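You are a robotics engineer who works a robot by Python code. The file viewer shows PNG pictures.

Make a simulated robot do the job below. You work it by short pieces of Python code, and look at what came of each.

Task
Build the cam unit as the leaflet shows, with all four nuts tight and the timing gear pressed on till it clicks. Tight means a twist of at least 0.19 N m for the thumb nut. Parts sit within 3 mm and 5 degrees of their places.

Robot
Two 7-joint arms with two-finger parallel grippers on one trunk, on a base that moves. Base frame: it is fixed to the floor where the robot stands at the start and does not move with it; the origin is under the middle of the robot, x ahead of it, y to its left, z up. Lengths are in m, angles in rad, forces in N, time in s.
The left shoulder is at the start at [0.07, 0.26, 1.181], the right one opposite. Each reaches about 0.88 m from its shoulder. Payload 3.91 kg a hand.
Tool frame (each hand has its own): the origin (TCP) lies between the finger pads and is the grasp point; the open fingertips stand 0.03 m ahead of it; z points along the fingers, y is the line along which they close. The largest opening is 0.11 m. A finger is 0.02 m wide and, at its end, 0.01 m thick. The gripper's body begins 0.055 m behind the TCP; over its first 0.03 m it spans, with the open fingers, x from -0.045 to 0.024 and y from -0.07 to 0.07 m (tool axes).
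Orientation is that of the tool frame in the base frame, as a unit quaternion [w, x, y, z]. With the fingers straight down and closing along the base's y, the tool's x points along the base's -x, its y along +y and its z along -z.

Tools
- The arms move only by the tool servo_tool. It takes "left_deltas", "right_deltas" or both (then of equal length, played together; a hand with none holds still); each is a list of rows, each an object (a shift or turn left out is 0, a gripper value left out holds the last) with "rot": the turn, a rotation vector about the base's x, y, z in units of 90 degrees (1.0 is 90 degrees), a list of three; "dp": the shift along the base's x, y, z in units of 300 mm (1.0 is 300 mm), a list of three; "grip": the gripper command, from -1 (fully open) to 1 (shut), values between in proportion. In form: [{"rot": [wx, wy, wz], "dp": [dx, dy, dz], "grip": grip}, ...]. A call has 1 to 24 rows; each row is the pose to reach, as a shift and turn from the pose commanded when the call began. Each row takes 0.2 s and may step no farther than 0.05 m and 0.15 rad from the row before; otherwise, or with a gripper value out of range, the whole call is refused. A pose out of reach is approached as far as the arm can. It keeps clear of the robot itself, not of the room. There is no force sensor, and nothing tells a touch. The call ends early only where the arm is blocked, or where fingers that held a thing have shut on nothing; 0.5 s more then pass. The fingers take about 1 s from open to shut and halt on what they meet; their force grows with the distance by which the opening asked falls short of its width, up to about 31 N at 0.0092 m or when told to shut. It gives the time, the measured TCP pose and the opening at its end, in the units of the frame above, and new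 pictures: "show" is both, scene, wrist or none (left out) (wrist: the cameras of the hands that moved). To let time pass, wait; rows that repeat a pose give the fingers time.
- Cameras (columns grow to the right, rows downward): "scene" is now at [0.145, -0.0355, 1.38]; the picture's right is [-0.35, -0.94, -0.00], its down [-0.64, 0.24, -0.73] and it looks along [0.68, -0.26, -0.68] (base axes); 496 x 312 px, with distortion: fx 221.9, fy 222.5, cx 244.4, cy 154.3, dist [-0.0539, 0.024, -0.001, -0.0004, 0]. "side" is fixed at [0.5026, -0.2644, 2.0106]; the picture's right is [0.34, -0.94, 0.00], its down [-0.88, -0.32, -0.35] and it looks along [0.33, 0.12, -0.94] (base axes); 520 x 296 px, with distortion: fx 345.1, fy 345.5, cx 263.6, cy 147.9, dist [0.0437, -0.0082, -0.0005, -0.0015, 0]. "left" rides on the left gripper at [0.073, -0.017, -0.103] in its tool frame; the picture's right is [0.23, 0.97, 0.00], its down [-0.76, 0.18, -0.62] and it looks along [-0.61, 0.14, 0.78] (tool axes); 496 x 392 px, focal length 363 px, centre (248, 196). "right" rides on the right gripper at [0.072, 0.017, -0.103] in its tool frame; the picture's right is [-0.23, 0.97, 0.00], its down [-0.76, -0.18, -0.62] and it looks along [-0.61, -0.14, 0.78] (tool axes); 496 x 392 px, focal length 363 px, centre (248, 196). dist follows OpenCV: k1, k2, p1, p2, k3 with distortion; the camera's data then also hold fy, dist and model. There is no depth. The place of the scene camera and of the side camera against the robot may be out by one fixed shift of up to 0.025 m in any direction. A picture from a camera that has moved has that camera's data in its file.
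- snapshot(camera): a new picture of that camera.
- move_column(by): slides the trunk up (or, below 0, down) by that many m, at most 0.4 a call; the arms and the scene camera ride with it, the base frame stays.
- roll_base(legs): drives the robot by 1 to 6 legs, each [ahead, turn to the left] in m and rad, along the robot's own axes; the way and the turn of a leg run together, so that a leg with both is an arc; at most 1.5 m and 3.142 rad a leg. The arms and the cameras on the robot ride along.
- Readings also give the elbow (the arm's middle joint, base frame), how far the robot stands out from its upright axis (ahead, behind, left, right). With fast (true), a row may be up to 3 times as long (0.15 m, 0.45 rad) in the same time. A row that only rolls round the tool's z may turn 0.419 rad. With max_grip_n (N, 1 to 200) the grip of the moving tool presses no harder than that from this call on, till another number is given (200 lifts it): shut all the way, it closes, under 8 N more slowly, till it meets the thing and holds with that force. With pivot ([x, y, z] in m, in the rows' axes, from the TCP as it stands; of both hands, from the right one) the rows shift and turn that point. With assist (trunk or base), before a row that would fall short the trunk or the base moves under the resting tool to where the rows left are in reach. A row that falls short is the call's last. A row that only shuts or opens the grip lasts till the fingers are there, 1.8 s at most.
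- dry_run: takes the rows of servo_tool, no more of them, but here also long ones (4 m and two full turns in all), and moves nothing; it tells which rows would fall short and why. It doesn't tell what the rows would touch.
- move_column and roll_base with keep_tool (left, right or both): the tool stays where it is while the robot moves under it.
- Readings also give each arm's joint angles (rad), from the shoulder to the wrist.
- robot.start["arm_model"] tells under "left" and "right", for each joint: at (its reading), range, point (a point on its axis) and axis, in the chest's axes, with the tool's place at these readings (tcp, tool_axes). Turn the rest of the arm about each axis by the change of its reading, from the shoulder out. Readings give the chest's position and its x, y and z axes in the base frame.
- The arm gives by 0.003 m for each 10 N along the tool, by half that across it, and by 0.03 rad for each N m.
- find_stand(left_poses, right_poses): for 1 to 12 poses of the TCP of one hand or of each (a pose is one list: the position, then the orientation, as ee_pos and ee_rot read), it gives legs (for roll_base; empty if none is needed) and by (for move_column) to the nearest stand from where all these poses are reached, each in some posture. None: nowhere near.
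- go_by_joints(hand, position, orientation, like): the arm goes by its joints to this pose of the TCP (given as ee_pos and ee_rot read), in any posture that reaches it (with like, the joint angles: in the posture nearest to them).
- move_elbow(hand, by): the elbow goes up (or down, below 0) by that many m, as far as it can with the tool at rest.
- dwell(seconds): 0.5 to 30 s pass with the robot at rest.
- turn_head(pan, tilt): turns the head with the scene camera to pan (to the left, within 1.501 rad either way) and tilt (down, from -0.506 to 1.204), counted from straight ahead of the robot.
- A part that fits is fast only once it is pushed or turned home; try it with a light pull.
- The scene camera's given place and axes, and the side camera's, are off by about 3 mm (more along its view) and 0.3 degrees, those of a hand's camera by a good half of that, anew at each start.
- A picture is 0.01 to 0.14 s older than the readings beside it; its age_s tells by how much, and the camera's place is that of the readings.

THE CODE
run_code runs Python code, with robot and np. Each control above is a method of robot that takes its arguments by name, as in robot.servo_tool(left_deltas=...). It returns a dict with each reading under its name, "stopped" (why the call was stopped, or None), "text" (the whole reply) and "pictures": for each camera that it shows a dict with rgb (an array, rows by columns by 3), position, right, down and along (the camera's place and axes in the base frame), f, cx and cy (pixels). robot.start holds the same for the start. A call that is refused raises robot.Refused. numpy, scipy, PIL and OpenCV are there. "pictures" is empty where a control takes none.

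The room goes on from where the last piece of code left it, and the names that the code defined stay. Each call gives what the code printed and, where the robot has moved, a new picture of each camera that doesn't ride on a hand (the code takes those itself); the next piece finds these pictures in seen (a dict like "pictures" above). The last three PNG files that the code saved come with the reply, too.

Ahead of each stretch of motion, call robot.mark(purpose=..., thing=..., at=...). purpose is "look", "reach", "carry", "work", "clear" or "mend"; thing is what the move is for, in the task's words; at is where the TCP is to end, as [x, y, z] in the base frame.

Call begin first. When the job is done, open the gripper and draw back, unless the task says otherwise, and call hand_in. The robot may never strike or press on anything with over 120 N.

Request:
begin()

```text
The code runs in /workdir/runs/start0.
t: 0.0
left_ee_pos: [0.5887, 0.1388, 1.2414]
left_ee_rot: [-0.001, 0.0, 1.0, 0.0]
left_width: 0.11
left_joint angles: [2.395, -0.103, -2.482, 0.939, -1.459, 1.204, 2.26]
left_elbow: [0.3437, 0.2024, 1.4371]
right_ee_pos: [0.5256, -0.3806, 1.2111]
right_ee_rot: [0.0, 0.0, 1.0, 0.0]
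right_width: 0.1101
right_joint angles: [2.548, 0.513, -2.449, 1.44, -1.459, 0.831, 2.162]
right_elbow: [0.2787, -0.428, 1.4457]
trunk travel left (down, up): [-0.691, 0.249]
robot x, y, heading: [-0.0015, -0.0021, 0.002]
stands out: [0.643, 0.284, 0.323, 0.512]
chest position: [0.0001, 0.0002, 1.181]
chest axes: [[1.0, 0.0, -0.0002], [0.0, 1.0, 0.0001], [0.0002, -0.0001, 1.0]]
head pan, tilt: [-0.358, 0.752]
at 0 s; pictures: scene, side
```

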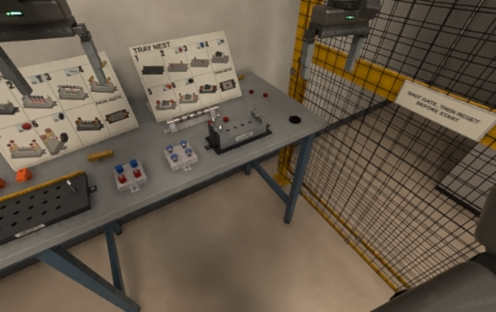

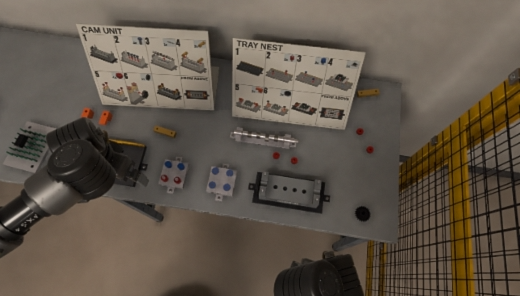

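```python
import cv2, json
from PIL import Image
print(robot.start.keys())
for k,v in robot.start.items():
    if k not in('pictures','text'): print(k, v)
def save(p,name,s=3,box=None):
    im=p['rgb'] if isinstance(p,dict) else p
    if box: im=im[box[1]:box[3],box[0]:box[2]]
    im=cv2.resize(np.ascontiguousarray(im),None,fx=s,fy=s,interpolation=cv2.INTER_CUBIC)
    Image.fromarray(im).save(name)
P=robot.start['pictures']
for k,p in P.items():
    print(k,{a:b for a,b in p.items() if a!='rgb'})
save(P['scene'],'a.png');save(P['side'],'b.png')
```

```text
dict_keys(['stopped', 'text', 't', 'left_ee_pos', 'left_ee_rot', 'left_width', 'left_joint angles', 'left_elbow', 'right_ee_pos', 'right_ee_rot', 'right_width', 'right_joint angles', 'right_elbow', 'trunk travel left (down, up)', 'robot x, y, heading', 'stands out', 'chest position', 'chest axes', 'head pan, tilt', 'pictures', 'arm_model'])
stopped None
t 0.0
left_ee_pos [0.5887, 0.1388, 1.2414]
left_ee_rot [-0.001, 0.0, 1.0, 0.0]
left_width 0.11
left_joint angles [2.395, -0.103, -2.482, 0.939, -1.459, 1.204, 2.26]
left_elbow [0.3437, 0.2024, 1.4371]
right_ee_pos [0.5256, -0.3806, 1.2111]
right_ee_rot [0.0, 0.0, 1.0, 0.0]
right_width 0.1101
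right_joint angles [2.548, 0.513, -2.449, 1.44, -1.459, 0.831, 2.162]
right_elbow [0.2787, -0.428, 1.4457]
trunk travel left (down, up) [-0.691, 0.249]
robot x, y, heading [-0.0015, -0.0021, 0.002]
stands out [0.643, 0.284, 0.323, 0.512]
chest position [0.0001, 0.0002, 1.181]
chest axes [[1.0, 0.0, -0.0002], [0.0, 1.0, 0.0001], [0.0002, -0.0001, 1.0]]
head pan, tilt [-0.358, 0.752]
arm_model {'left': {'at': [2.39389, -0.10315, -2.48168, 0.93951, -1.45997, 1.2034, 2.26072], 'range': [[-1.15192, 2.96706], [-0.40143, 2.56563], [-2.56563, 2.56563], [0.03491, 2.51327], [-1.46608, 1.46608], [-2.00713, 2.00713], [-3.00197, 3.00197]], 'point': [[0.0698, 0.188, 0.0001], [0.0698, 0.2603, 0.0001], [0.1465, 0.2486, 0.0829], [0.3423, 0.2025, 0.258], [0.5425, 0.0827, 0.2776], [0.5886, 0.1385, 0.2497], [0.5885, 0.1385, 0.1947]], 'axis': [[0.0, -1.0, 0.0001], [-0.7334, 0.0001, 0.6799], [-0.6762, 0.1028, -0.7295], [0.5049, 0.7858, -0.3573], [-0.2293, -0.277, -0.9331], [-0.7712, 0.6366, 0.0006], [0.0007, 0.0, 1.0]], 'slides': [False, False, False, False, False, False, False], 'tcp': [0.5885, 0.1386, 0.0597], 'tool_axes': [[-1.0, 0.0001, 0.0007], [0.0001, 1.0, 0.0], [-0.0007, 0.0, -1.0]]}, 'right': {'at': [2.54801, 0.51382, -2.44922, 1.43972, -1.45997, 0.83008, 2.16281], 'range': [[-1.15192, 2.96706], [-0.40143, 2.56563], [-2.56563, 2.56563], [0.03491, 2.51327], [-1.46608, 1.46608], [-2.00713, 2.00713], [-3.00197, 3.00197]], 'point': [[0.0698, -0.1876, 0.0001], [0.0698, -0.26, 0.0001], [0.1251, -0.3158, 0.0821], [0.2793, -0.4287, 0.2681], [0.4929, -0.333, 0.2737], [0.5249, -0.3805, 0.2214], [0.5249, -0.3805, 0.1664]], 'axis': [[0.0, -1.0, 0.0001], [0.829, -0.0001, -0.5592], [0.487, -0.4914, 0.7221], [-0.3178, 0.6704, 0.6705], [0.3765, -0.5598, 0.7381], [0.8297, 0.5582, 0.0001], [0.0002, -0.0001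, -1.0]], 'slides': [False, False, False, False, False, False, False], 'tcp': [0.5249, -0.3805, 0.0314], 'tool_axes': [[-1.0, -0.0001, -0.0002], [-0.0001, 1.0, -0.0001], [0.0002, -0.0001, -1.0]]}}
scene {'position': array([ 0.145 , -0.0355,  1.38  ]), 'right': array([-3.499e-01, -9.368e-01, -1.000e-04]), 'down': array([-0.6399,  0.2391, -0.7303]), 'along': array([ 0.6841, -0.2555, -0.6831]), 'f': 221.9, 'cx': 244.4, 'cy': 154.3, 'fy': 222.5, 'dist': array([-0.0539,  0.024 , -0.001 , -0.0004,  0.    ]), 'model': 'radial', 'age_s': 0.028}
right {'position': array([ 0.4515, -0.3638,  1.3164]), 'right': array([2.269e-01, 9.740e-01, 5.000e-04]), 'down': array([ 0.7614, -0.1777,  0.6234]), 'along': array([ 0.6073, -0.141 , -0.7819]), 'f': 363.1, 'cx': 248.0, 'cy': 196.0, 'age_s': 0.02}
left {'position': array([0.5168, 0.1205, 1.3447]), 'right': array([-2.268e-01,  9.740e-01,  2.000e-04]), 'down': array([0.7617, 0.1771, 0.6233]), 'along': array([ 0.6069,  0.1415, -0.7821]), 'f': 363.1, 'cx': 248.0, 'cy': 196.0, 'age_s': 0.02}
side {'position': array([ 0.5026, -0.2644,  2.0106]), 'right': array([ 0.3436, -0.9391,  0.    ]), 'down': array([-0.88  , -0.322 , -0.3491]), 'along': array([ 0.3279,  0.12  , -0.9371]), 'f': 345.1, 'cx': 263.6, 'cy': 147.9, 'fy': 345.5, 'dist': array([ 0.0437, -0.0082, -0.0005, -0.0015,  0.    ]), 'model': 'radial', 'age_s': 0.043}
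at 0 s; pictures: a.png, b.png
```

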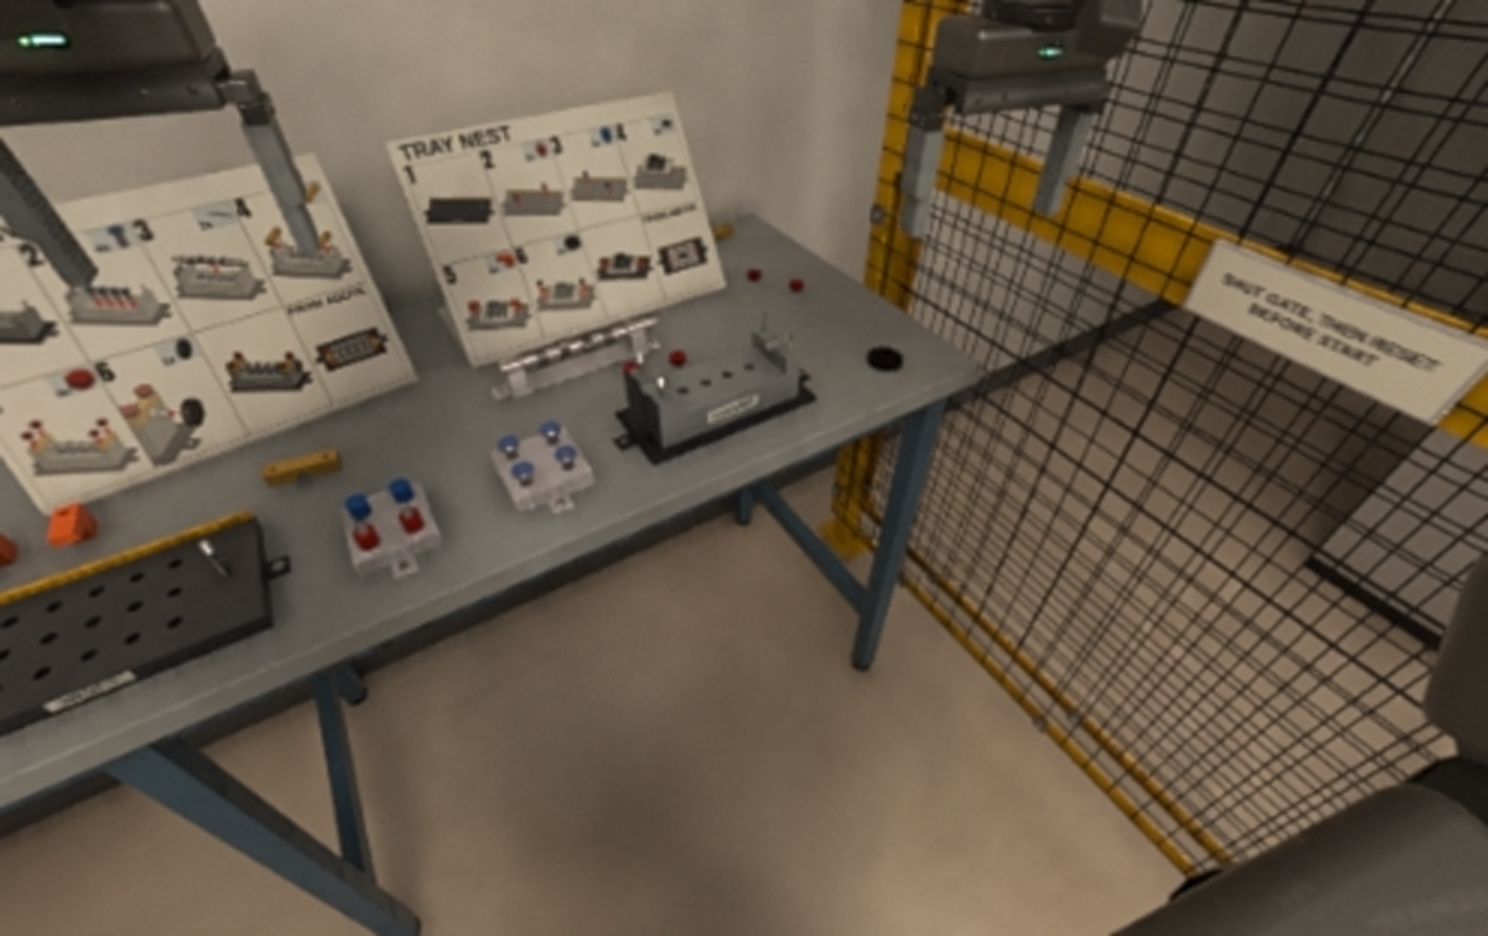

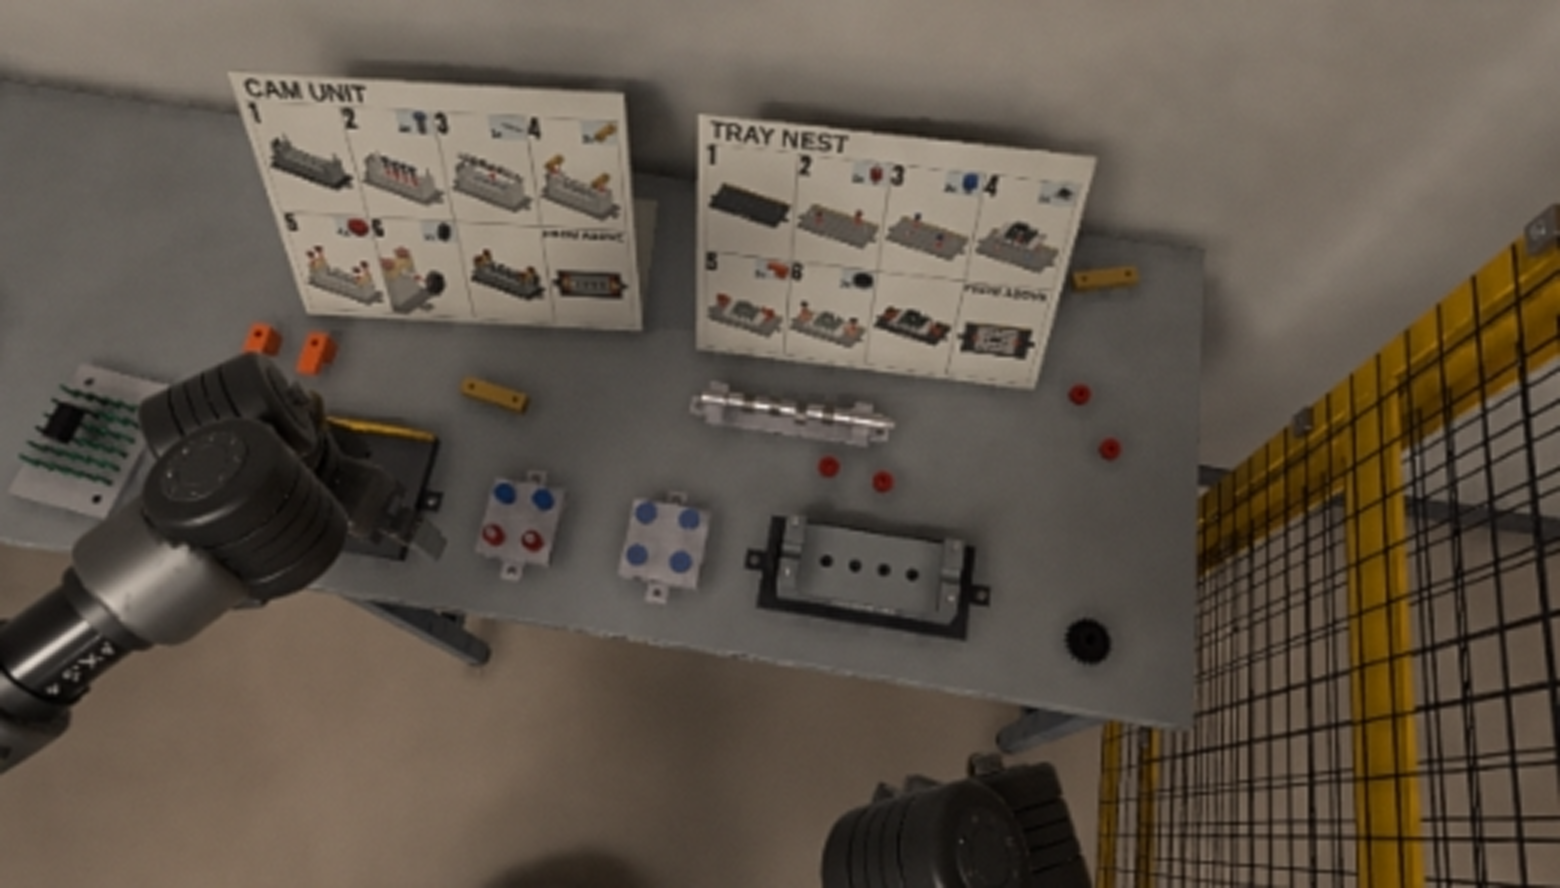

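```python
save(P['left'],'a.png');save(P['right'],'b.png');save(P['side'],'c.png',8,(70,15,225,120))
```

```text
at 0 s; pictures: a.png, b.png, c.png
```

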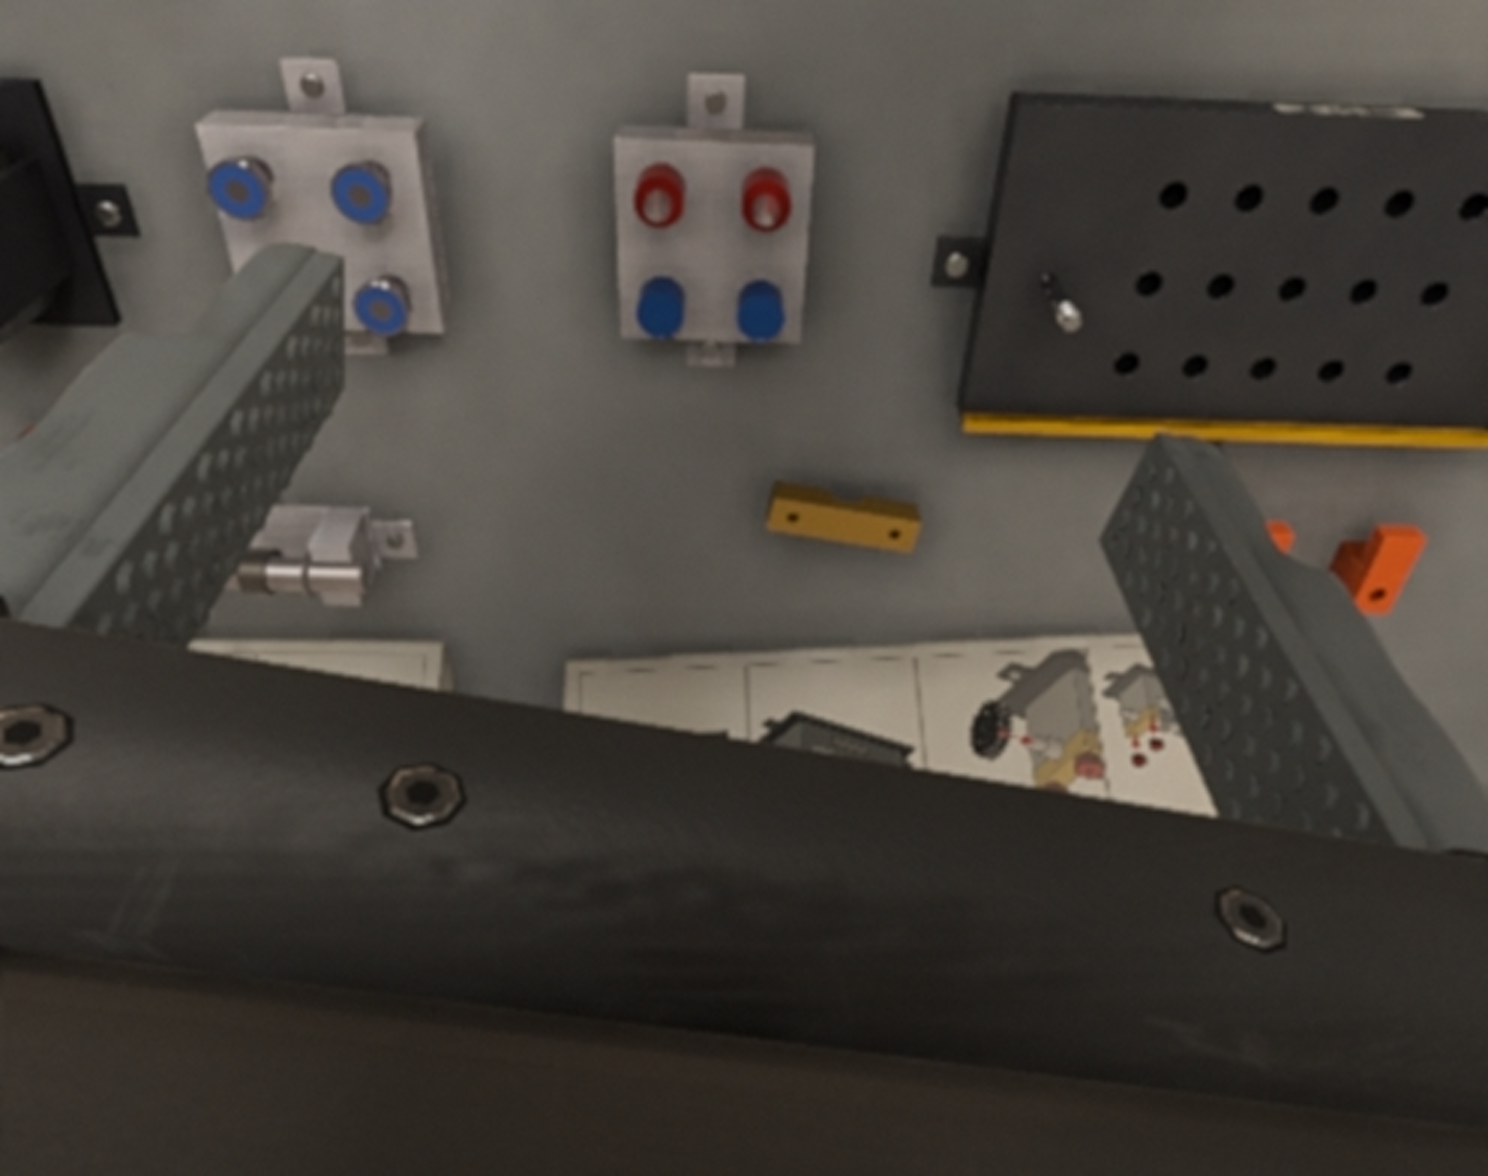

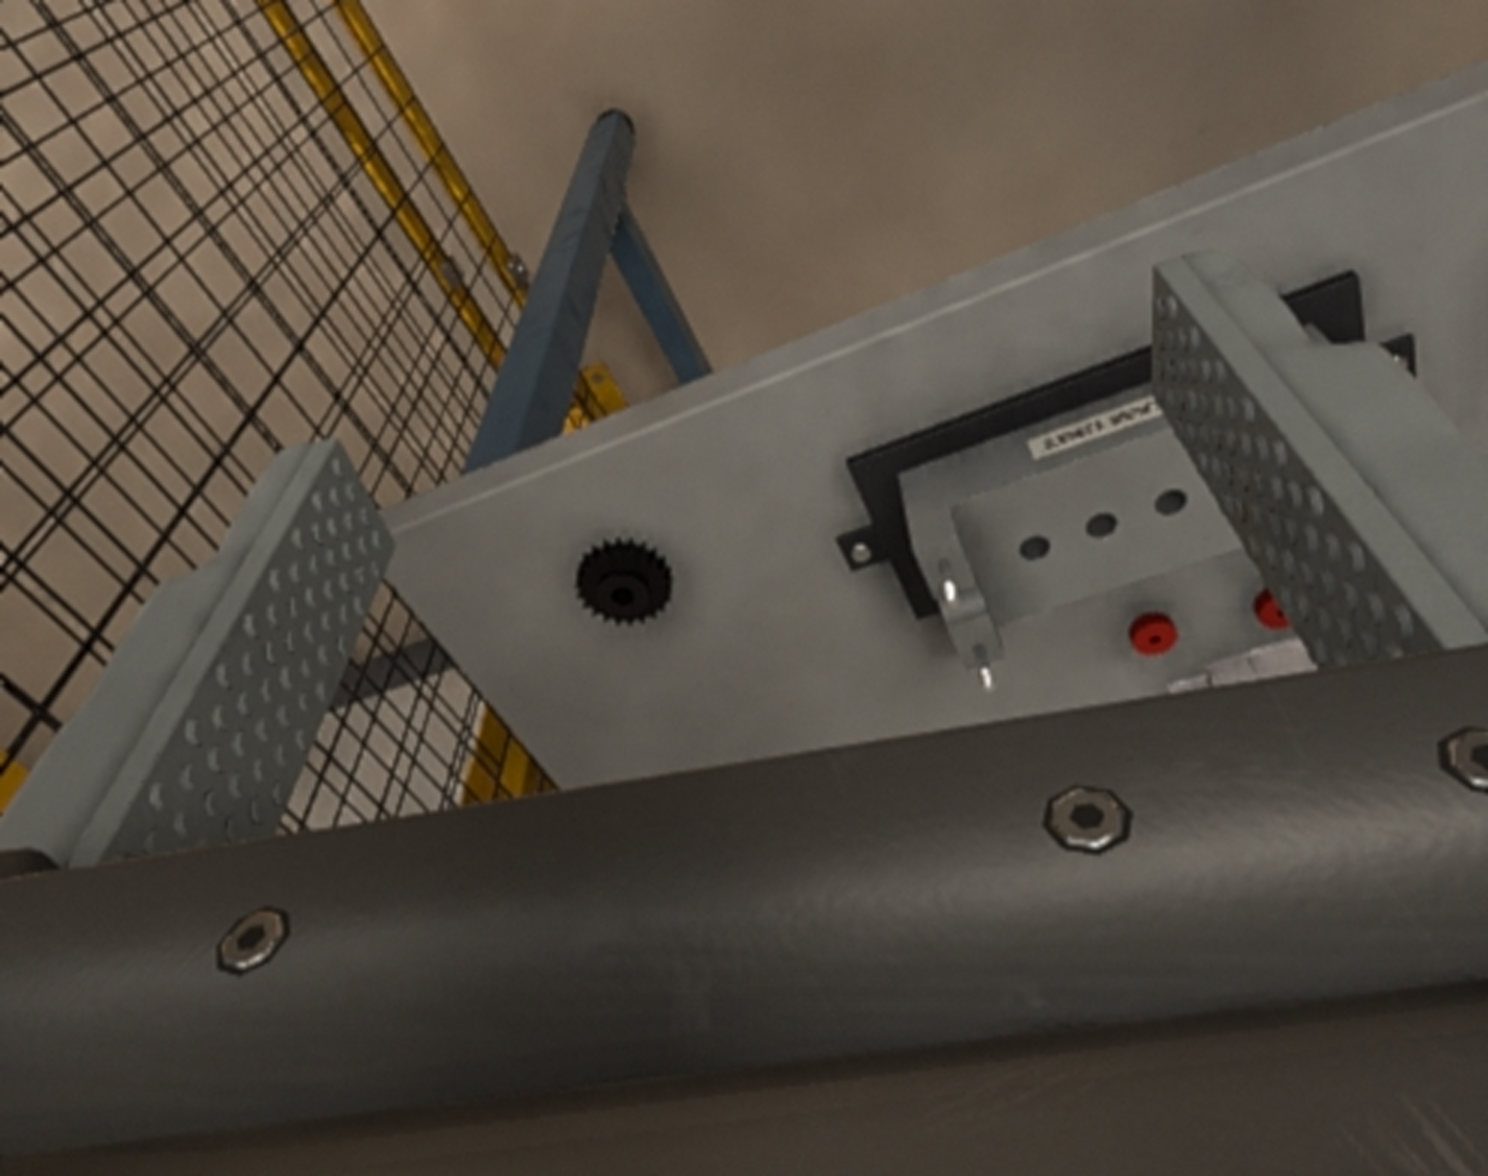

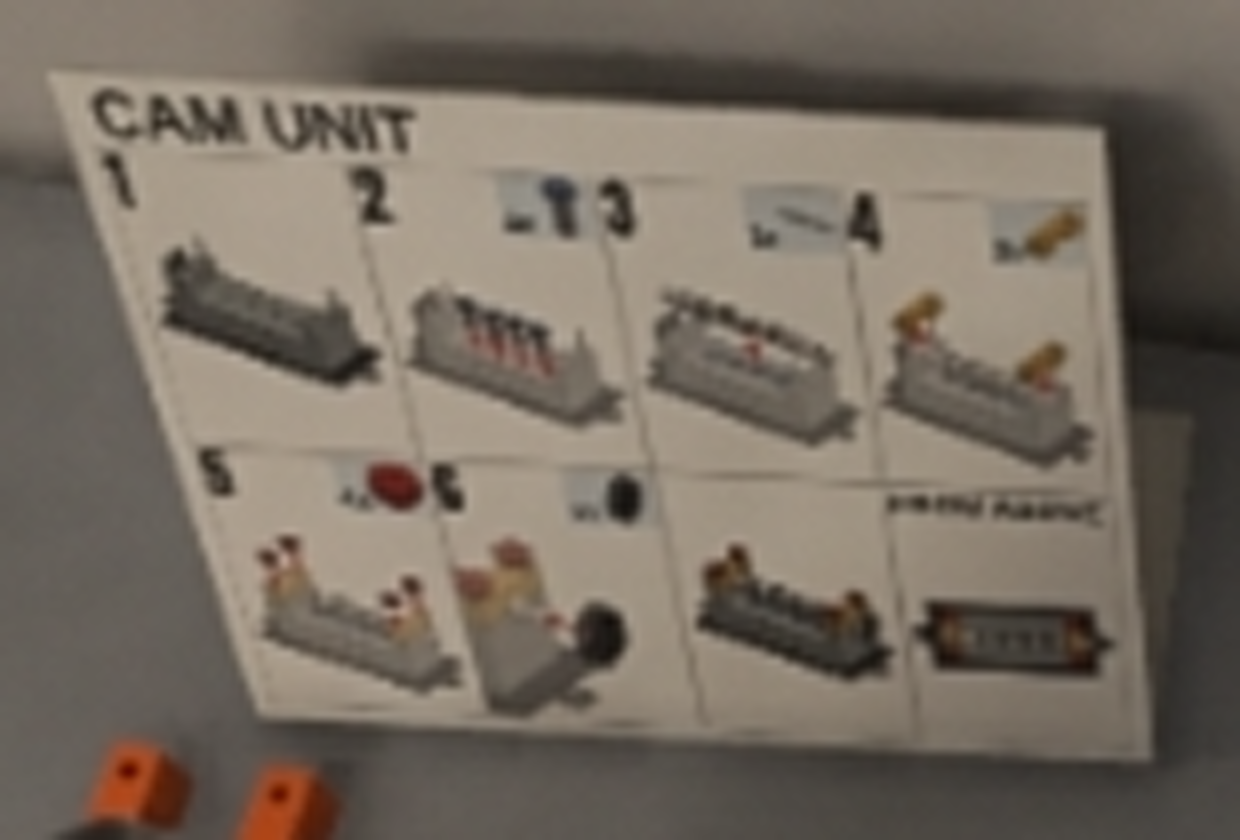

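```python
from scipy.spatial.transform import Rotation as Rot
np.set_printoptions(precision=4,suppress=True,linewidth=160)
def KD(p):
    K=np.array([[p['f'],0,p['cx']],[0,p.get('fy',p['f']),p['cy']],[0,0,1.]])
    return K,np.array(p.get('dist',np.zeros(5)),float)
def CR(p):
    R=np.array([p['right'],p['down'],p['along']],float).T
    u,s,vt=np.linalg.svd(R); return u@vt
def ray(p,u,v):
    K,D=KD(p)
    x=cv2.undistortPoints(np.array([[[u,v]]],float),K,D)[0,0]
    d=CR(p)@np.array([x[0],x[1],1.]); return np.array(p['position'],float),d/np.linalg.norm(d)
def proj(p,X):
    K,D=KD(p); X=np.atleast_2d(X)
    Y=(X-p['position'])@CR(p)
    return cv2.projectPoints(Y.astype(float),np.zeros(3),np.zeros(3),K,D)[0][:,0]
def onz(p,u,v,z):
    o,d=ray(p,u,v); return o+d*(z-o[2])/d[2]
def tri(obs):
    A=np.zeros((3,3));b=np.zeros(3);rs=[]
    for p,u,v in obs:
        o,d=ray(p,u,v);M=np.eye(3)-np.outer(d,d);A+=M;b+=M@o;rs.append((o,M))
    X=np.linalg.solve(A,b)
    return X,np.array([np.linalg.norm(M@(X-o)) for o,M in rs])
def un(u,v,s=3,box=(0,0)): return ((u+.5)/s-.5+box[0],(v+.5)/s-.5+box[1])
def T(**k): return tri([(P[c],*un(*uv)) for c,uv in k.items()])
print('gear',T(scene=(885,358),side=(1088,640),right=(623,585)))
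print('cap1',T(scene=(302,462),side=(494,394),left=(843,526)))
print('nutb',T(scene=(678,357),side=(882,481),right=(1154,637)))
print('tapp',T(scene=(521,470),side=(636,554),left=(361,194)))
print('tapp',T(scene=(566,455),side=(680,562),left=(238,190)))
print('tapp',T(scene=(508,445),side=(646,512),left=(379,307)))
print('hole',T(scene=(749,367),side=(912,575),right=(1034,548)))
print('hole',T(scene=(728,375),side=(884,570),right=(1101,524)))
print('corner',T(scene=(984,366),side=(1192,727)))
print('corner2',T(scene=(745,213),side=(1205,249)))
print('base corner',T(scene=(815,397),side=(965,640),right=(847,461)))
print('leaf',T(scene=(316,155),side=(625,93)))
print('leaf',T(scene=(415,379),side=(642,331),left=(566,662)))
print('leaf2',T(scene=(388,143),side=(699,115)),T(scene=(670,92),side=(1096,157)),T(scene=(726,287),side=(1033,388)),T(scene=(473,366),side=(697,349)))
print('nuts',T(scene=(754,274),side=(1079,394)),T(scene=(796,285),side=(1110,449)))
```

```text
gear (array([ 0.8025, -0.5091,  0.8487]), array([0.003 , 0.004 , 0.0062]))
cap1 (array([0.8431, 0.2451, 0.8582]), array([0.0042, 0.0029, 0.0066]))
nutb (array([ 0.8982, -0.2321,  0.8563]), array([0.0019, 0.0019, 0.003 ]))
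tapp (array([ 0.7107, -0.0015,  0.884 ]), array([0.002 , 0.0042, 0.0058]))
tapp (array([ 0.7198, -0.0515,  0.8832]), array([0.0012, 0.0037, 0.0046]))
tapp (array([0.7607, 0.0072, 0.8818]), array([0.0017, 0.0035, 0.0049]))
hole (array([ 0.7945, -0.2981,  0.8901]), array([0.0022, 0.0018, 0.0038]))
hole (array([ 0.7884, -0.2668,  0.8897]), array([0.0023, 0.0028, 0.0046]))
corner (array([ 0.7525, -0.6381,  0.8406]), array([0.0028, 0.0028]))
corner2 (array([ 1.3453, -0.5143,  0.8475]), array([0.0072, 0.0072]))
base corner (array([ 0.755 , -0.3781,  0.8472]), array([0.0044, 0.0026, 0.0068]))
leaf (array([1.1321, 0.1544, 1.1049]), array([0.0004, 0.0004]))
leaf (array([0.9873, 0.1147, 0.8469]), array([0.0027, 0.0026, 0.0025]))
leaf2 (array([1.1302, 0.0683, 1.1094]), array([0.0003, 0.0003])) (array([ 1.2216, -0.3342,  1.1099]), array([0.0006, 0.0006])) (array([ 1.0788, -0.3683,  0.8486]), array([0.0016, 0.0016])) (array([0.986 , 0.0374, 0.8524]), array([0.0003, 0.0003]))
nuts (array([ 1.0852, -0.4207,  0.8592]), array([0.0009, 0.0009])) (array([ 1.0304, -0.4728,  0.8569]), array([0.0004, 0.0004]))
at 0 s; pictures: none, as the robot has not moved
```

```python
TH=0.215
def B(X,th=None):
    th=TH if th is None else th
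    X=np.array(X,float);c,s=np.cos(th),np.sin(th)
    return np.stack([c*X[...,0]+s*X[...,1],-s*X[...,0]+c*X[...,1],X[...,2]],-1)
def W(X): return B(X,-TH)
sc,sd=P['scene'],P['side']
for uv in [(860,555),(900,590),(1190,870),(1225,860),(1310,565),(1430,645)]:
    print('fence floor',B(onz(sc,*un(*uv),0.0)),B(onz(sc,*un(*uv),0.15)))
for uv in [(862,668),(745,522),(352,700)]: print('leg',B(onz(sc,*un(*uv),0.0)))
for uv in [(984,366),(500,575),(0,790)]: print('edge',B(onz(sc,*un(*uv),0.843)))
for uv in [(1192,727),(700,648),(330,592),(1205,249),(0,78)]: print('edge side',B(onz(sd,*un(*uv),0.843)))
print('cap2',B(onz(sd,*un(1106,275),0.858)),B(onz(sd,*un(1075,280),0.858)),B(onz(sd,*un(1137,271),0.858)))
print('rail',B(T(scene=(1070,710),side=(1110,730))[0]))
print('black bar',[B(onz(sd,*un(*uv),0.843)) for uv in [(1200,480),(1555,520)]])
save(sd,'a.png',6,(340,0,520,296)); save(sc,'b.png',5,(230,0,496,312))
```

```text
fence floor [ 0.8962 -0.9541  0.    ] [ 0.8134 -0.8576  0.15  ]
fence floor [ 0.7537 -0.9652 -0.    ] [ 0.6863 -0.8674  0.15  ]
fence floor [-0.023  -0.9802  0.    ] [-0.0059 -0.8808  0.15  ]
fence floor [-0.0501 -1.0519  0.    ] [-0.0301 -0.9447  0.15  ]
fence floor [ 0.2051 -1.9453  0.    ] [ 0.1974 -1.741   0.15  ]
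fence floor [-0.0716 -1.9272  0.    ] [-0.0493 -1.7249  0.15  ]
leg [ 0.6387 -0.7404  0.    ]
leg [ 1.1599 -0.7623  0.    ]
leg [ 1.1885  0.2706 -0.    ]
edge [ 0.5949 -0.7828  0.843 ]
edge [ 0.607  -0.0892  0.843 ]
edge [0.6136 0.3138 0.843 ]
edge side [ 0.6009 -0.7814  0.843 ]
edge side [ 0.6114 -0.2378  0.843 ]
edge side [0.6187 0.1869 0.843 ]
edge side [ 1.2029 -0.7967  0.843 ]
edge side [1.2414 0.8161 0.843 ]
cap2 [ 1.1393 -0.6689  0.858 ] [ 1.1271 -0.6307  0.858 ] [ 1.1501 -0.7072  0.858 ]
rail [ 0.4547 -0.8219  0.3559]
black bar [array([ 0.8868, -0.7911,  0.843 ]), array([ 0.8928, -1.1904,  0.843 ])]
at 0 s; pictures: a.png, b.png
```

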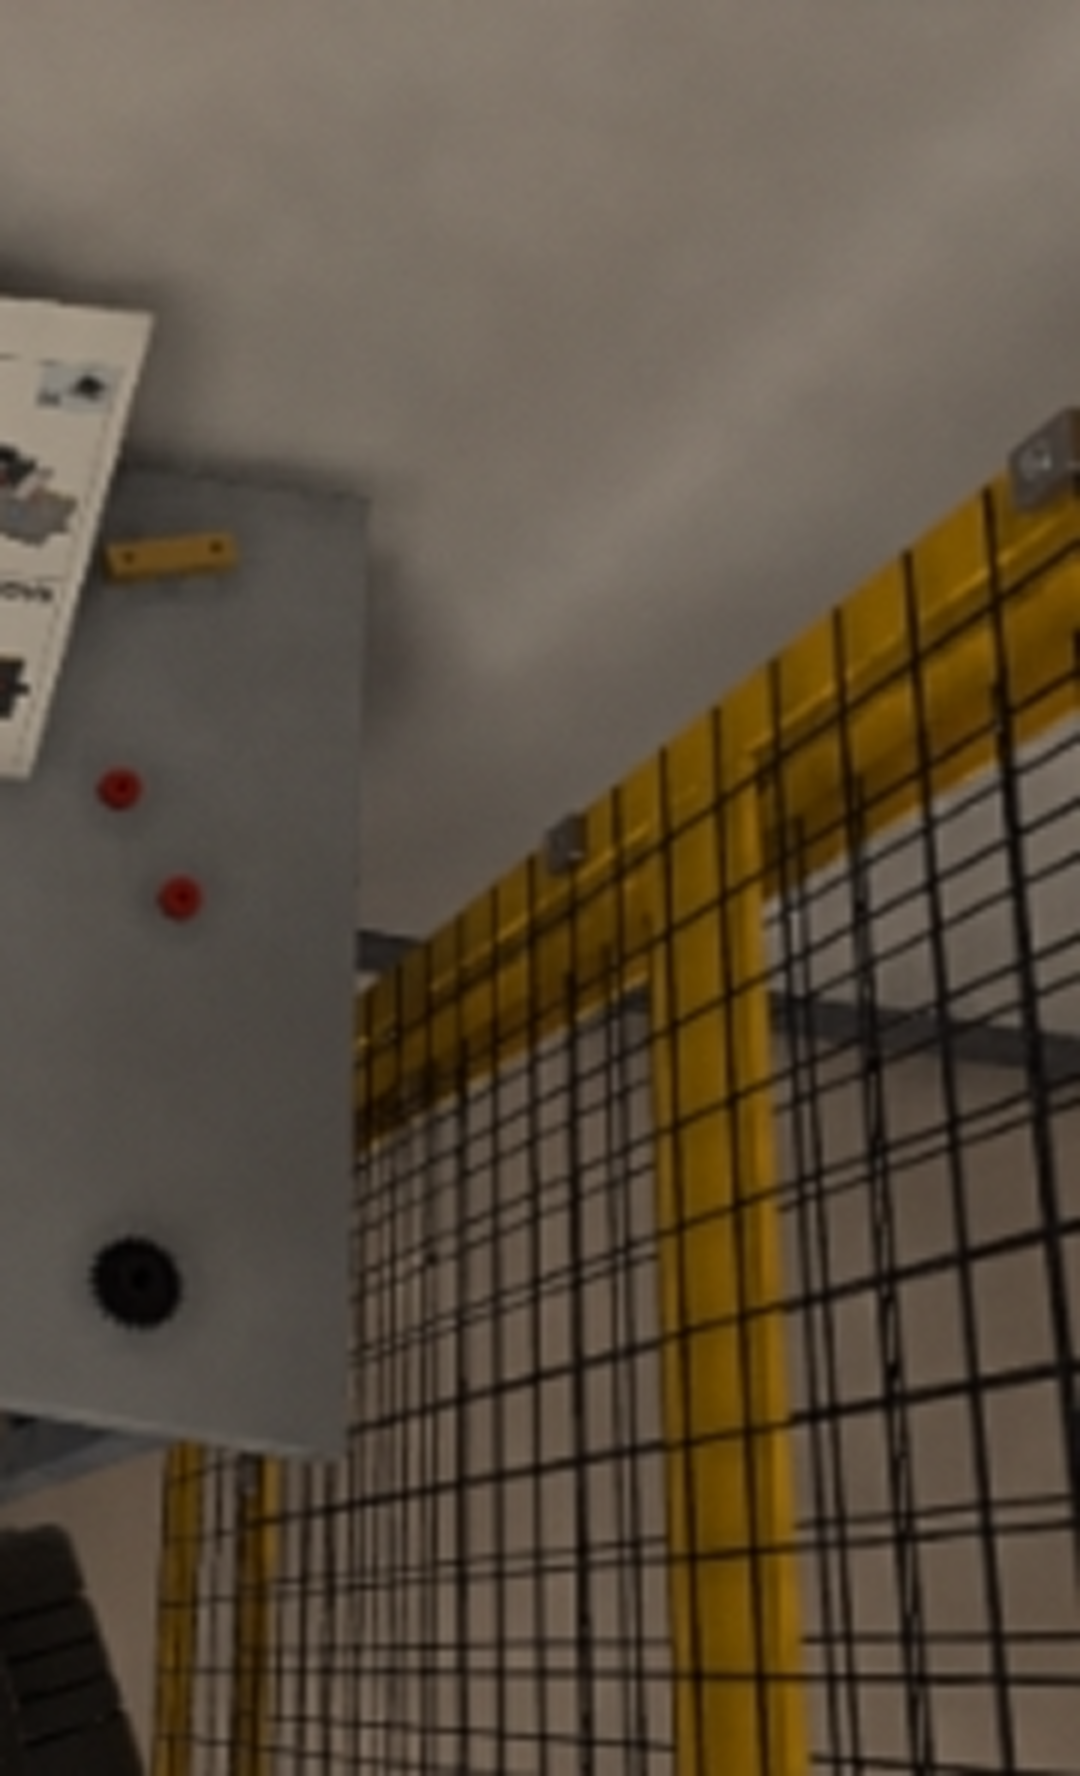

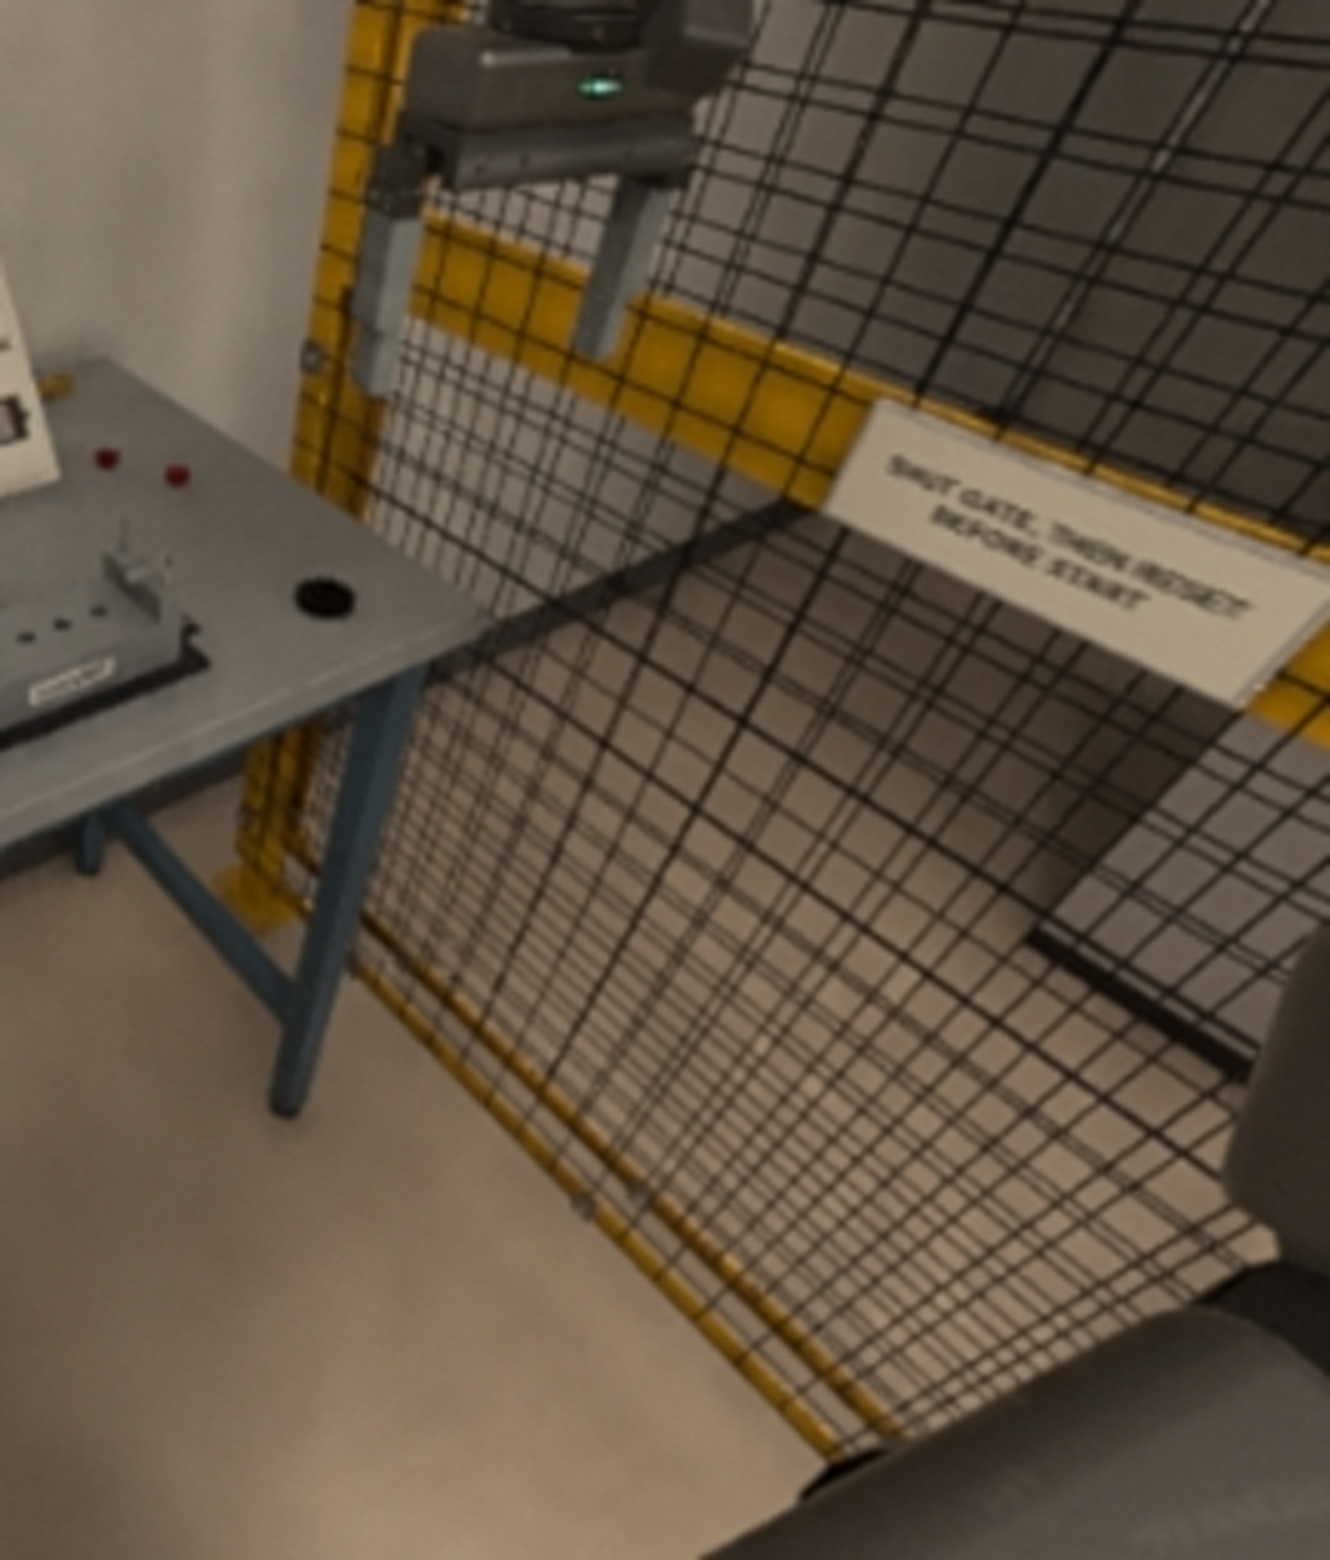

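```python
TH=0.197
X,e=tri([(sd,*un(565,843,6,(340,0))),(sc,*un(313,358,5,(230,0)))]);print('clamp',B(X),e)
for uv in [(582,1207),(352,962)]:
    X,e=tri([(P['right'],*un(450,268)),(sc,*un(*uv,5,(230,0)))]);print('clamp low',B(X),e)
AM=robot.start['arm_model']
def q2R(q): return Rot.from_quat([q[1],q[2],q[3],q[0]]).as_matrix()
def R2q(R): 
    q=Rot.from_matrix(R).as_quat(); return [float(q[3]),float(q[0]),float(q[1]),float(q[2])]
def rv(v): return cv2.Rodrigues(np.asarray(v,float).reshape(3,1))[0]
def logR(R): return Rot.from_matrix(R).as_rotvec()
AMn={h:{k:np.array(v,float) for k,v in AM[h].items()} for h in AM}
def fk(h,q):
    m=AMn[h];R=np.eye(3);t=np.zeros(3);pts=[];ax=[]
    for i in range(7):
        a=m['axis'][i]/np.linalg.norm(m['axis'][i]);p=m['point'][i]
        pts.append(R@p+t);ax.append(R@a)
        Ri=rv(a*(q[i]-m['at'][i]));t=t+R@(p-Ri@p);R=R@Ri
    return R@m['tcp']+t,R@m['tool_axes'].T,np.array(pts),np.array(ax)
def ik(h,p,R,q0,it=60,null=0.0):
    q=np.array(q0,float);lo,hi=AMn[h]['range'].T;lo=lo+.02;hi=hi-.02
    for k in range(it):
        t,Rc,pts,ax=fk(h,q)
        e=np.r_[p-t,0.3*cv2.Rodrigues(R@Rc.T)[0][:,0]]
        if np.linalg.norm(e)<2e-4 and (null==0 or k>5): break
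        J=np.vstack([np.cross(ax,t-pts).T,0.3*ax.T])
        w=np.ones(7)
        for _ in range(3):
            Jw=J*w; G=Jw.T@np.linalg.inv(Jw@Jw.T+1e-4*np.eye(6))
            dq=G@e
            if null and k<it-10: dq+=w*((np.eye(7)-G@Jw)@(-null*((q-(lo+hi)/2)/((hi-lo)/2))**3))
            bad=((q+dq<lo)&(q<=lo+1e-6))|((q+dq>hi)&(q>=hi-1e-6))
            if not bad.any(): break
            w[bad]=0
        dq*=min(1,0.3/max(abs(dq).max(),1e-9));q=np.clip(q+dq,lo,hi)
    return q,np.linalg.norm(e)
for h in ('left','right'):
    t,R,pts,ax=fk(h,np.zeros(7));print(h,t,R,pts,ax,sep='\n')
print(B(robot.start['right_elbow']),B(robot.start['right_ee_pos']),B(robot.start['left_ee_pos']))
for n,uv,z in [('gear',(1088,640),.85),('cap1',(494,394),.86),('cap2',(1106,275),.86),('n1',(828,466),.855),('n2',(882,481),.855),('n3',(1079,394),.855),('n4',(1110,449),.855),('t1',(636,554),.883),('t2',(680,562),.883),('t3',(646,512),.883),('t4',(689,519),.883),('h1',(826,561),.89),('h4',(912,575),.89),('shaftL',(700,398),.88),('shaftR',(895,425),.88)]:
    print(n,B(onz(sd,*un(*uv),z)))
```

```text
clamp [ 0.9583 -0.8608  0.9174] [0.0016 0.0016]
clamp low [ 0.3856 -0.6315  0.6686] [0.161 0.161]
clamp low [ 0.6943 -0.9035  0.1629] [0.0408 0.0408]
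left
[ 0.0702  0.2604 -0.8779]
[[-1.     -0.0001  0.0002]
 [-0.0001  1.      0.0001]
 [-0.0002  0.0001 -1.    ]]
[[ 0.0698  0.188   0.0001]
 [ 0.0698  0.2603  0.0001]
 [ 0.0699  0.2603 -0.1134]
 [ 0.101   0.2602 -0.3783]
 [ 0.07    0.2602 -0.6103]
 [ 0.07    0.2603 -0.6879]
 [ 0.0701  0.2602 -0.7429]]
[[ 0.     -1.      0.0001]
 [ 1.      0.      0.0001]
 [-0.0002  0.      1.    ]
 [ 0.0001 -1.      0.    ]
 [ 1.      0.0001  0.0002]
 [ 0.0001 -1.     -0.    ]
 [-0.0002 -0.0001  1.    ]]
right
[ 0.0699 -0.2601 -0.8779]
[[-1.      0.0002  0.0002]
 [ 0.0002  1.     -0.0001]
 [-0.0002 -0.0001 -1.    ]]
[[ 0.0698 -0.1876  0.0001]
 [ 0.0698 -0.26    0.0001]
 [ 0.0698 -0.26   -0.1134]
 [ 0.1009 -0.26   -0.3783]
 [ 0.0699 -0.2601 -0.6104]
 [ 0.0699 -0.2601 -0.6879]
 [ 0.0699 -0.2601 -0.7429]]
[[ 0.     -1.      0.0001]
 [-1.     -0.     -0.0001]
 [ 0.0002 -0.     -1.    ]
 [-0.0001 -1.      0.0001]
 [-1.      0.0002 -0.0002]
 [-0.0001 -1.      0.0001]
 [ 0.0002 -0.0001 -1.    ]]
[ 0.1895 -0.4743  1.4457] [ 0.4409 -0.4761  1.2111] [0.6045 0.0209 1.2414]
gear [ 0.6898 -0.6531  0.85  ]
cap1 [0.8741 0.0717 0.86  ]
cap2 [ 1.1499 -0.6478  0.86  ]
n1 [ 0.8466 -0.3381  0.855 ]
n2 [ 0.8379 -0.4035  0.855 ]
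n3 [ 0.9844 -0.6253  0.855 ]
n4 [ 0.919  -0.6655  0.855 ]
t1 [ 0.7011 -0.1414  0.883 ]
t2 [ 0.6996 -0.1916  0.883 ]
t3 [ 0.7506 -0.1425  0.883 ]
t4 [ 0.75   -0.1921  0.883 ]
h1 [ 0.7237 -0.3522  0.89  ]
h4 [ 0.7227 -0.4482  0.89  ]
shaftL [ 0.899  -0.1767  0.88  ]
shaftR [ 0.9003 -0.4091  0.88  ]
at 0 s; pictures: none, as the robot has not moved
```

```python
R0=np.diag([-1.,1,-1])
def Rz(a): return rv([0,0,a])
def Rd(yaw=0,lean=(0,0,0)):
    # tool orientation in the base frame; yaw (deg) in bench frame, then a lean rotvec (deg, bench axes)
    return Rz(TH)@rv(np.radians(lean))@Rz(np.radians(yaw))@R0
def pose(b,R): return [float(x) for x in W(b)]+R2q(R)
rp=[pose((1.15,-.648,.87),Rd(108)),pose((.695,-.305,.95),Rd(0)),pose((.75,-.495,.95),Rd(0)),pose((.69,-.653,.875),Rd(0)),pose((.723,-.57,.92),Rd(90,(90,0,0))),pose((.9,-.29,.9),Rd(90))]
lp=[pose((.874,.072,.875),Rd(90)),pose((.723,-.305,.94),Rd(0)),pose((.723,-.448,.92),Rd(0))]
r=robot.find_stand(left_poses=lp,right_poses=rp);print({k:v for k,v in r.items()})
r=robot.find_stand(left_poses=lp,right_poses=rp[1:]);print(r['text'])
r=robot.dry_run(right_deltas=[{'dp':[0,0,-.5]},{'dp':[-.3,0,-1]}]);print(r)
```

```text
{'stopped': None, 'text': 'legs: None\nby: None', 'legs': None, 'by': None, 'pictures': {}}
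legs: None
by: None
{'stopped': None, 'text': 'every row is in reach', 'every row is in reach': '', 'pictures': {}}
at 0 s; pictures: scene, side
```

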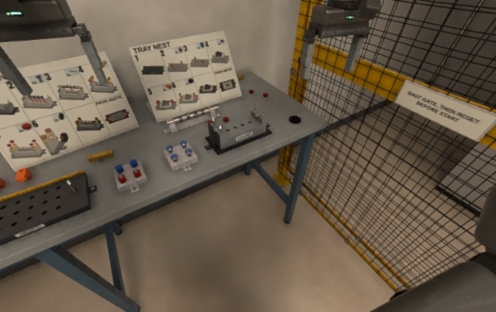

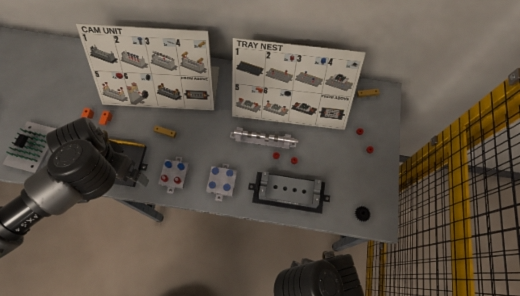

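```python
def chest_of(stand):
    d,l,h,z=stand
    return W((d,l,z)),Rz(TH+h)
def simpath(h,q,ch,poses,verbose=True,null=0.0):
    cp,cR=ch; q=np.array(q,float)
    for name,b,R in poses:
        p=cR.T@(W(b)-cp);Rc=cR.T@R
        t0,Ra,_,_=fk(h,q);w=logR(Rc@Ra.T)
        n=int(max(np.linalg.norm(p-t0)/.02,np.linalg.norm(w)/.08))+1;em=0;lmin=9
        for s in np.linspace(0,1,n+1)[1:]:
            q,e=ik(h,t0+(p-t0)*s,rv(w*s)@Ra,q,null=null);em=max(em,e)
            pts=B(fk(h,q)[2]@cR.T+cp);lmin=min(lmin,pts[:,1].min())
        if verbose: print(f'{name:8s} err {em:.4f} q',np.round(q,2),'elbow',np.round(pts[3],3),'j5',np.round(pts[4],3),'lmin %.3f'%lmin)
    return q
for st in [(0.32,-0.18,0,1.27)]:
    ch=chest_of(st)
    q=simpath('right',AM['right']['at'],ch,[('look',(.68,-.40,1.06),Rd(0)),('tap',(.70,-.19,.91),Rd(0)),('tap',(.75,-.14,.91),Rd(0)),('h4',(.723,-.448,.92),Rd(0)),('h4b',(.723,-.448,.92),Rd(90)),('shaft',(.9,-.29,.9),Rd(90)),('shaft',(.723,-.41,.94),Rd(90)),('n3',(.984,-.625,.875),Rd(0)),('stud',(.695,-.495,.97),Rd(0)),('gear',(.69,-.653,.875),Rd(90)),('press',(.723,-.58,.92),Rd(90,(90,0,0)))])
    q=simpath('left',AM['left']['at'],ch,[('look',(.82,.12,1.13),Rd(0,(0,-35,0))),('cap1',(.874,.072,.875),Rd(-100)),('place',(.723,-.305,.96),Rd(-180))])
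    q=simpath('left',AM['left']['at'],ch,[('look',(.82,.12,1.13),Rd(0,(0,-35,0))),('cap1',(.874,.072,.875),Rd(80)),('place',(.723,-.305,.96),Rd(0))])
```

```text
look     err 0.0704 q [ 1.78  0.77 -1.66  2.29 -1.45  0.23  2.98] elbow [ 0.678 -0.68   1.328] j5 [ 0.723 -0.451  1.32 ] lmin -0.682
tap      err 0.0748 q [ 1.3   0.09 -1.62  1.64 -1.45 -0.18  2.98] elbow [ 0.755 -0.442  1.166] j5 [ 0.785 -0.21   1.146] lmin -0.670
tap      err 0.0406 q [ 1.37 -0.1  -1.66  1.38 -1.45 -0.13  2.98] elbow [ 0.755 -0.37   1.192] j5 [ 0.801 -0.143  1.163] lmin -0.444
h4       err 0.0244 q [ 1.41  0.75 -1.69  2.18 -1.45 -0.22  2.98] elbow [ 0.682 -0.677  1.219] j5 [ 0.742 -0.453  1.185] lmin -0.677
h4b      err 0.0001 q [ 1.43  0.75 -1.72  2.18 -1.43 -0.22  1.43] elbow [ 0.685 -0.675  1.224] j5 [ 0.74  -0.45   1.186] lmin -0.677
shaft    err 0.0000 q [ 1.45  0.17 -1.74  1.21 -1.35 -0.04  1.05] elbow [ 0.765 -0.473  1.22 ] j5 [ 0.903 -0.292  1.167] lmin -0.661
shaft    err 0.0000 q [ 1.49  0.64 -1.73  2.21 -1.45 -0.17  1.57] elbow [ 0.711 -0.64   1.24 ] j5 [ 0.736 -0.41   1.206] lmin -0.640
n3       err 0.0002 q [ 1.41  0.3  -2.39  0.31 -1.04  0.73  1.85] elbow [ 0.749 -0.533  1.189] j5 [ 0.969 -0.575  1.123] lmin -0.675
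stud     err 0.0036 q [ 1.58  0.92 -1.74  2.35 -1.45 -0.1   2.98] elbow [ 0.643 -0.723  1.267] j5 [ 0.705 -0.5    1.236] lmin -0.724
gear     err 0.0000 q [ 1.38  1.27 -1.84  1.98 -1.17 -0.23  0.67] elbow [ 0.527 -0.792  1.235] j5 [ 0.701 -0.667  1.141] lmin -0.792
press    err 0.0000 q [ 0.74  1.17 -1.48  1.3  -0.29  1.44  0.54] elbow [ 0.51  -0.777  1.144] j5 [ 0.683 -0.78   0.986] lmin -0.804
look     err 0.0106 q [ 1.93  0.91 -1.67  2.35 -1.45 -0.31  2.98] elbow [0.632 0.36  1.356] j5 [0.695 0.134 1.36 ] lmin -0.071
cap1     err 0.0000 q [ 1.51  0.5  -1.95  1.48 -1.16 -0.02  0.82] elbow [0.735 0.235 1.237] j5 [0.875 0.073 1.143] lmin 0.008
place    err 0.0000 q [ 1.68 -0.36 -1.88  1.48 -1.24  0.13  0.27] elbow [ 0.733 -0.08   1.298] j5 [ 0.713 -0.302  1.227] lmin -0.305
look     err 0.0106 q [ 1.93  0.91 -1.67  2.35 -1.45 -0.31  2.98] elbow [0.632 0.36  1.356] j5 [0.695 0.134 1.36 ] lmin -0.071
cap1     err 0.1140 q [ 1.31  0.   -1.6   0.05 -1.45  0.02  2.98] elbow [0.755 0.05  1.17 ] j5 [0.98  0.069 1.11 ] lmin 0.008
place    err 0.2238 q [ 1.35 -0.38 -0.27  0.05 -1.45 -1.39  2.16] elbow [ 0.736 -0.068  1.223] j5 [ 0.945 -0.151  1.157] lmin -0.223
at 0 s; pictures: none, as the robot has not moved
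```

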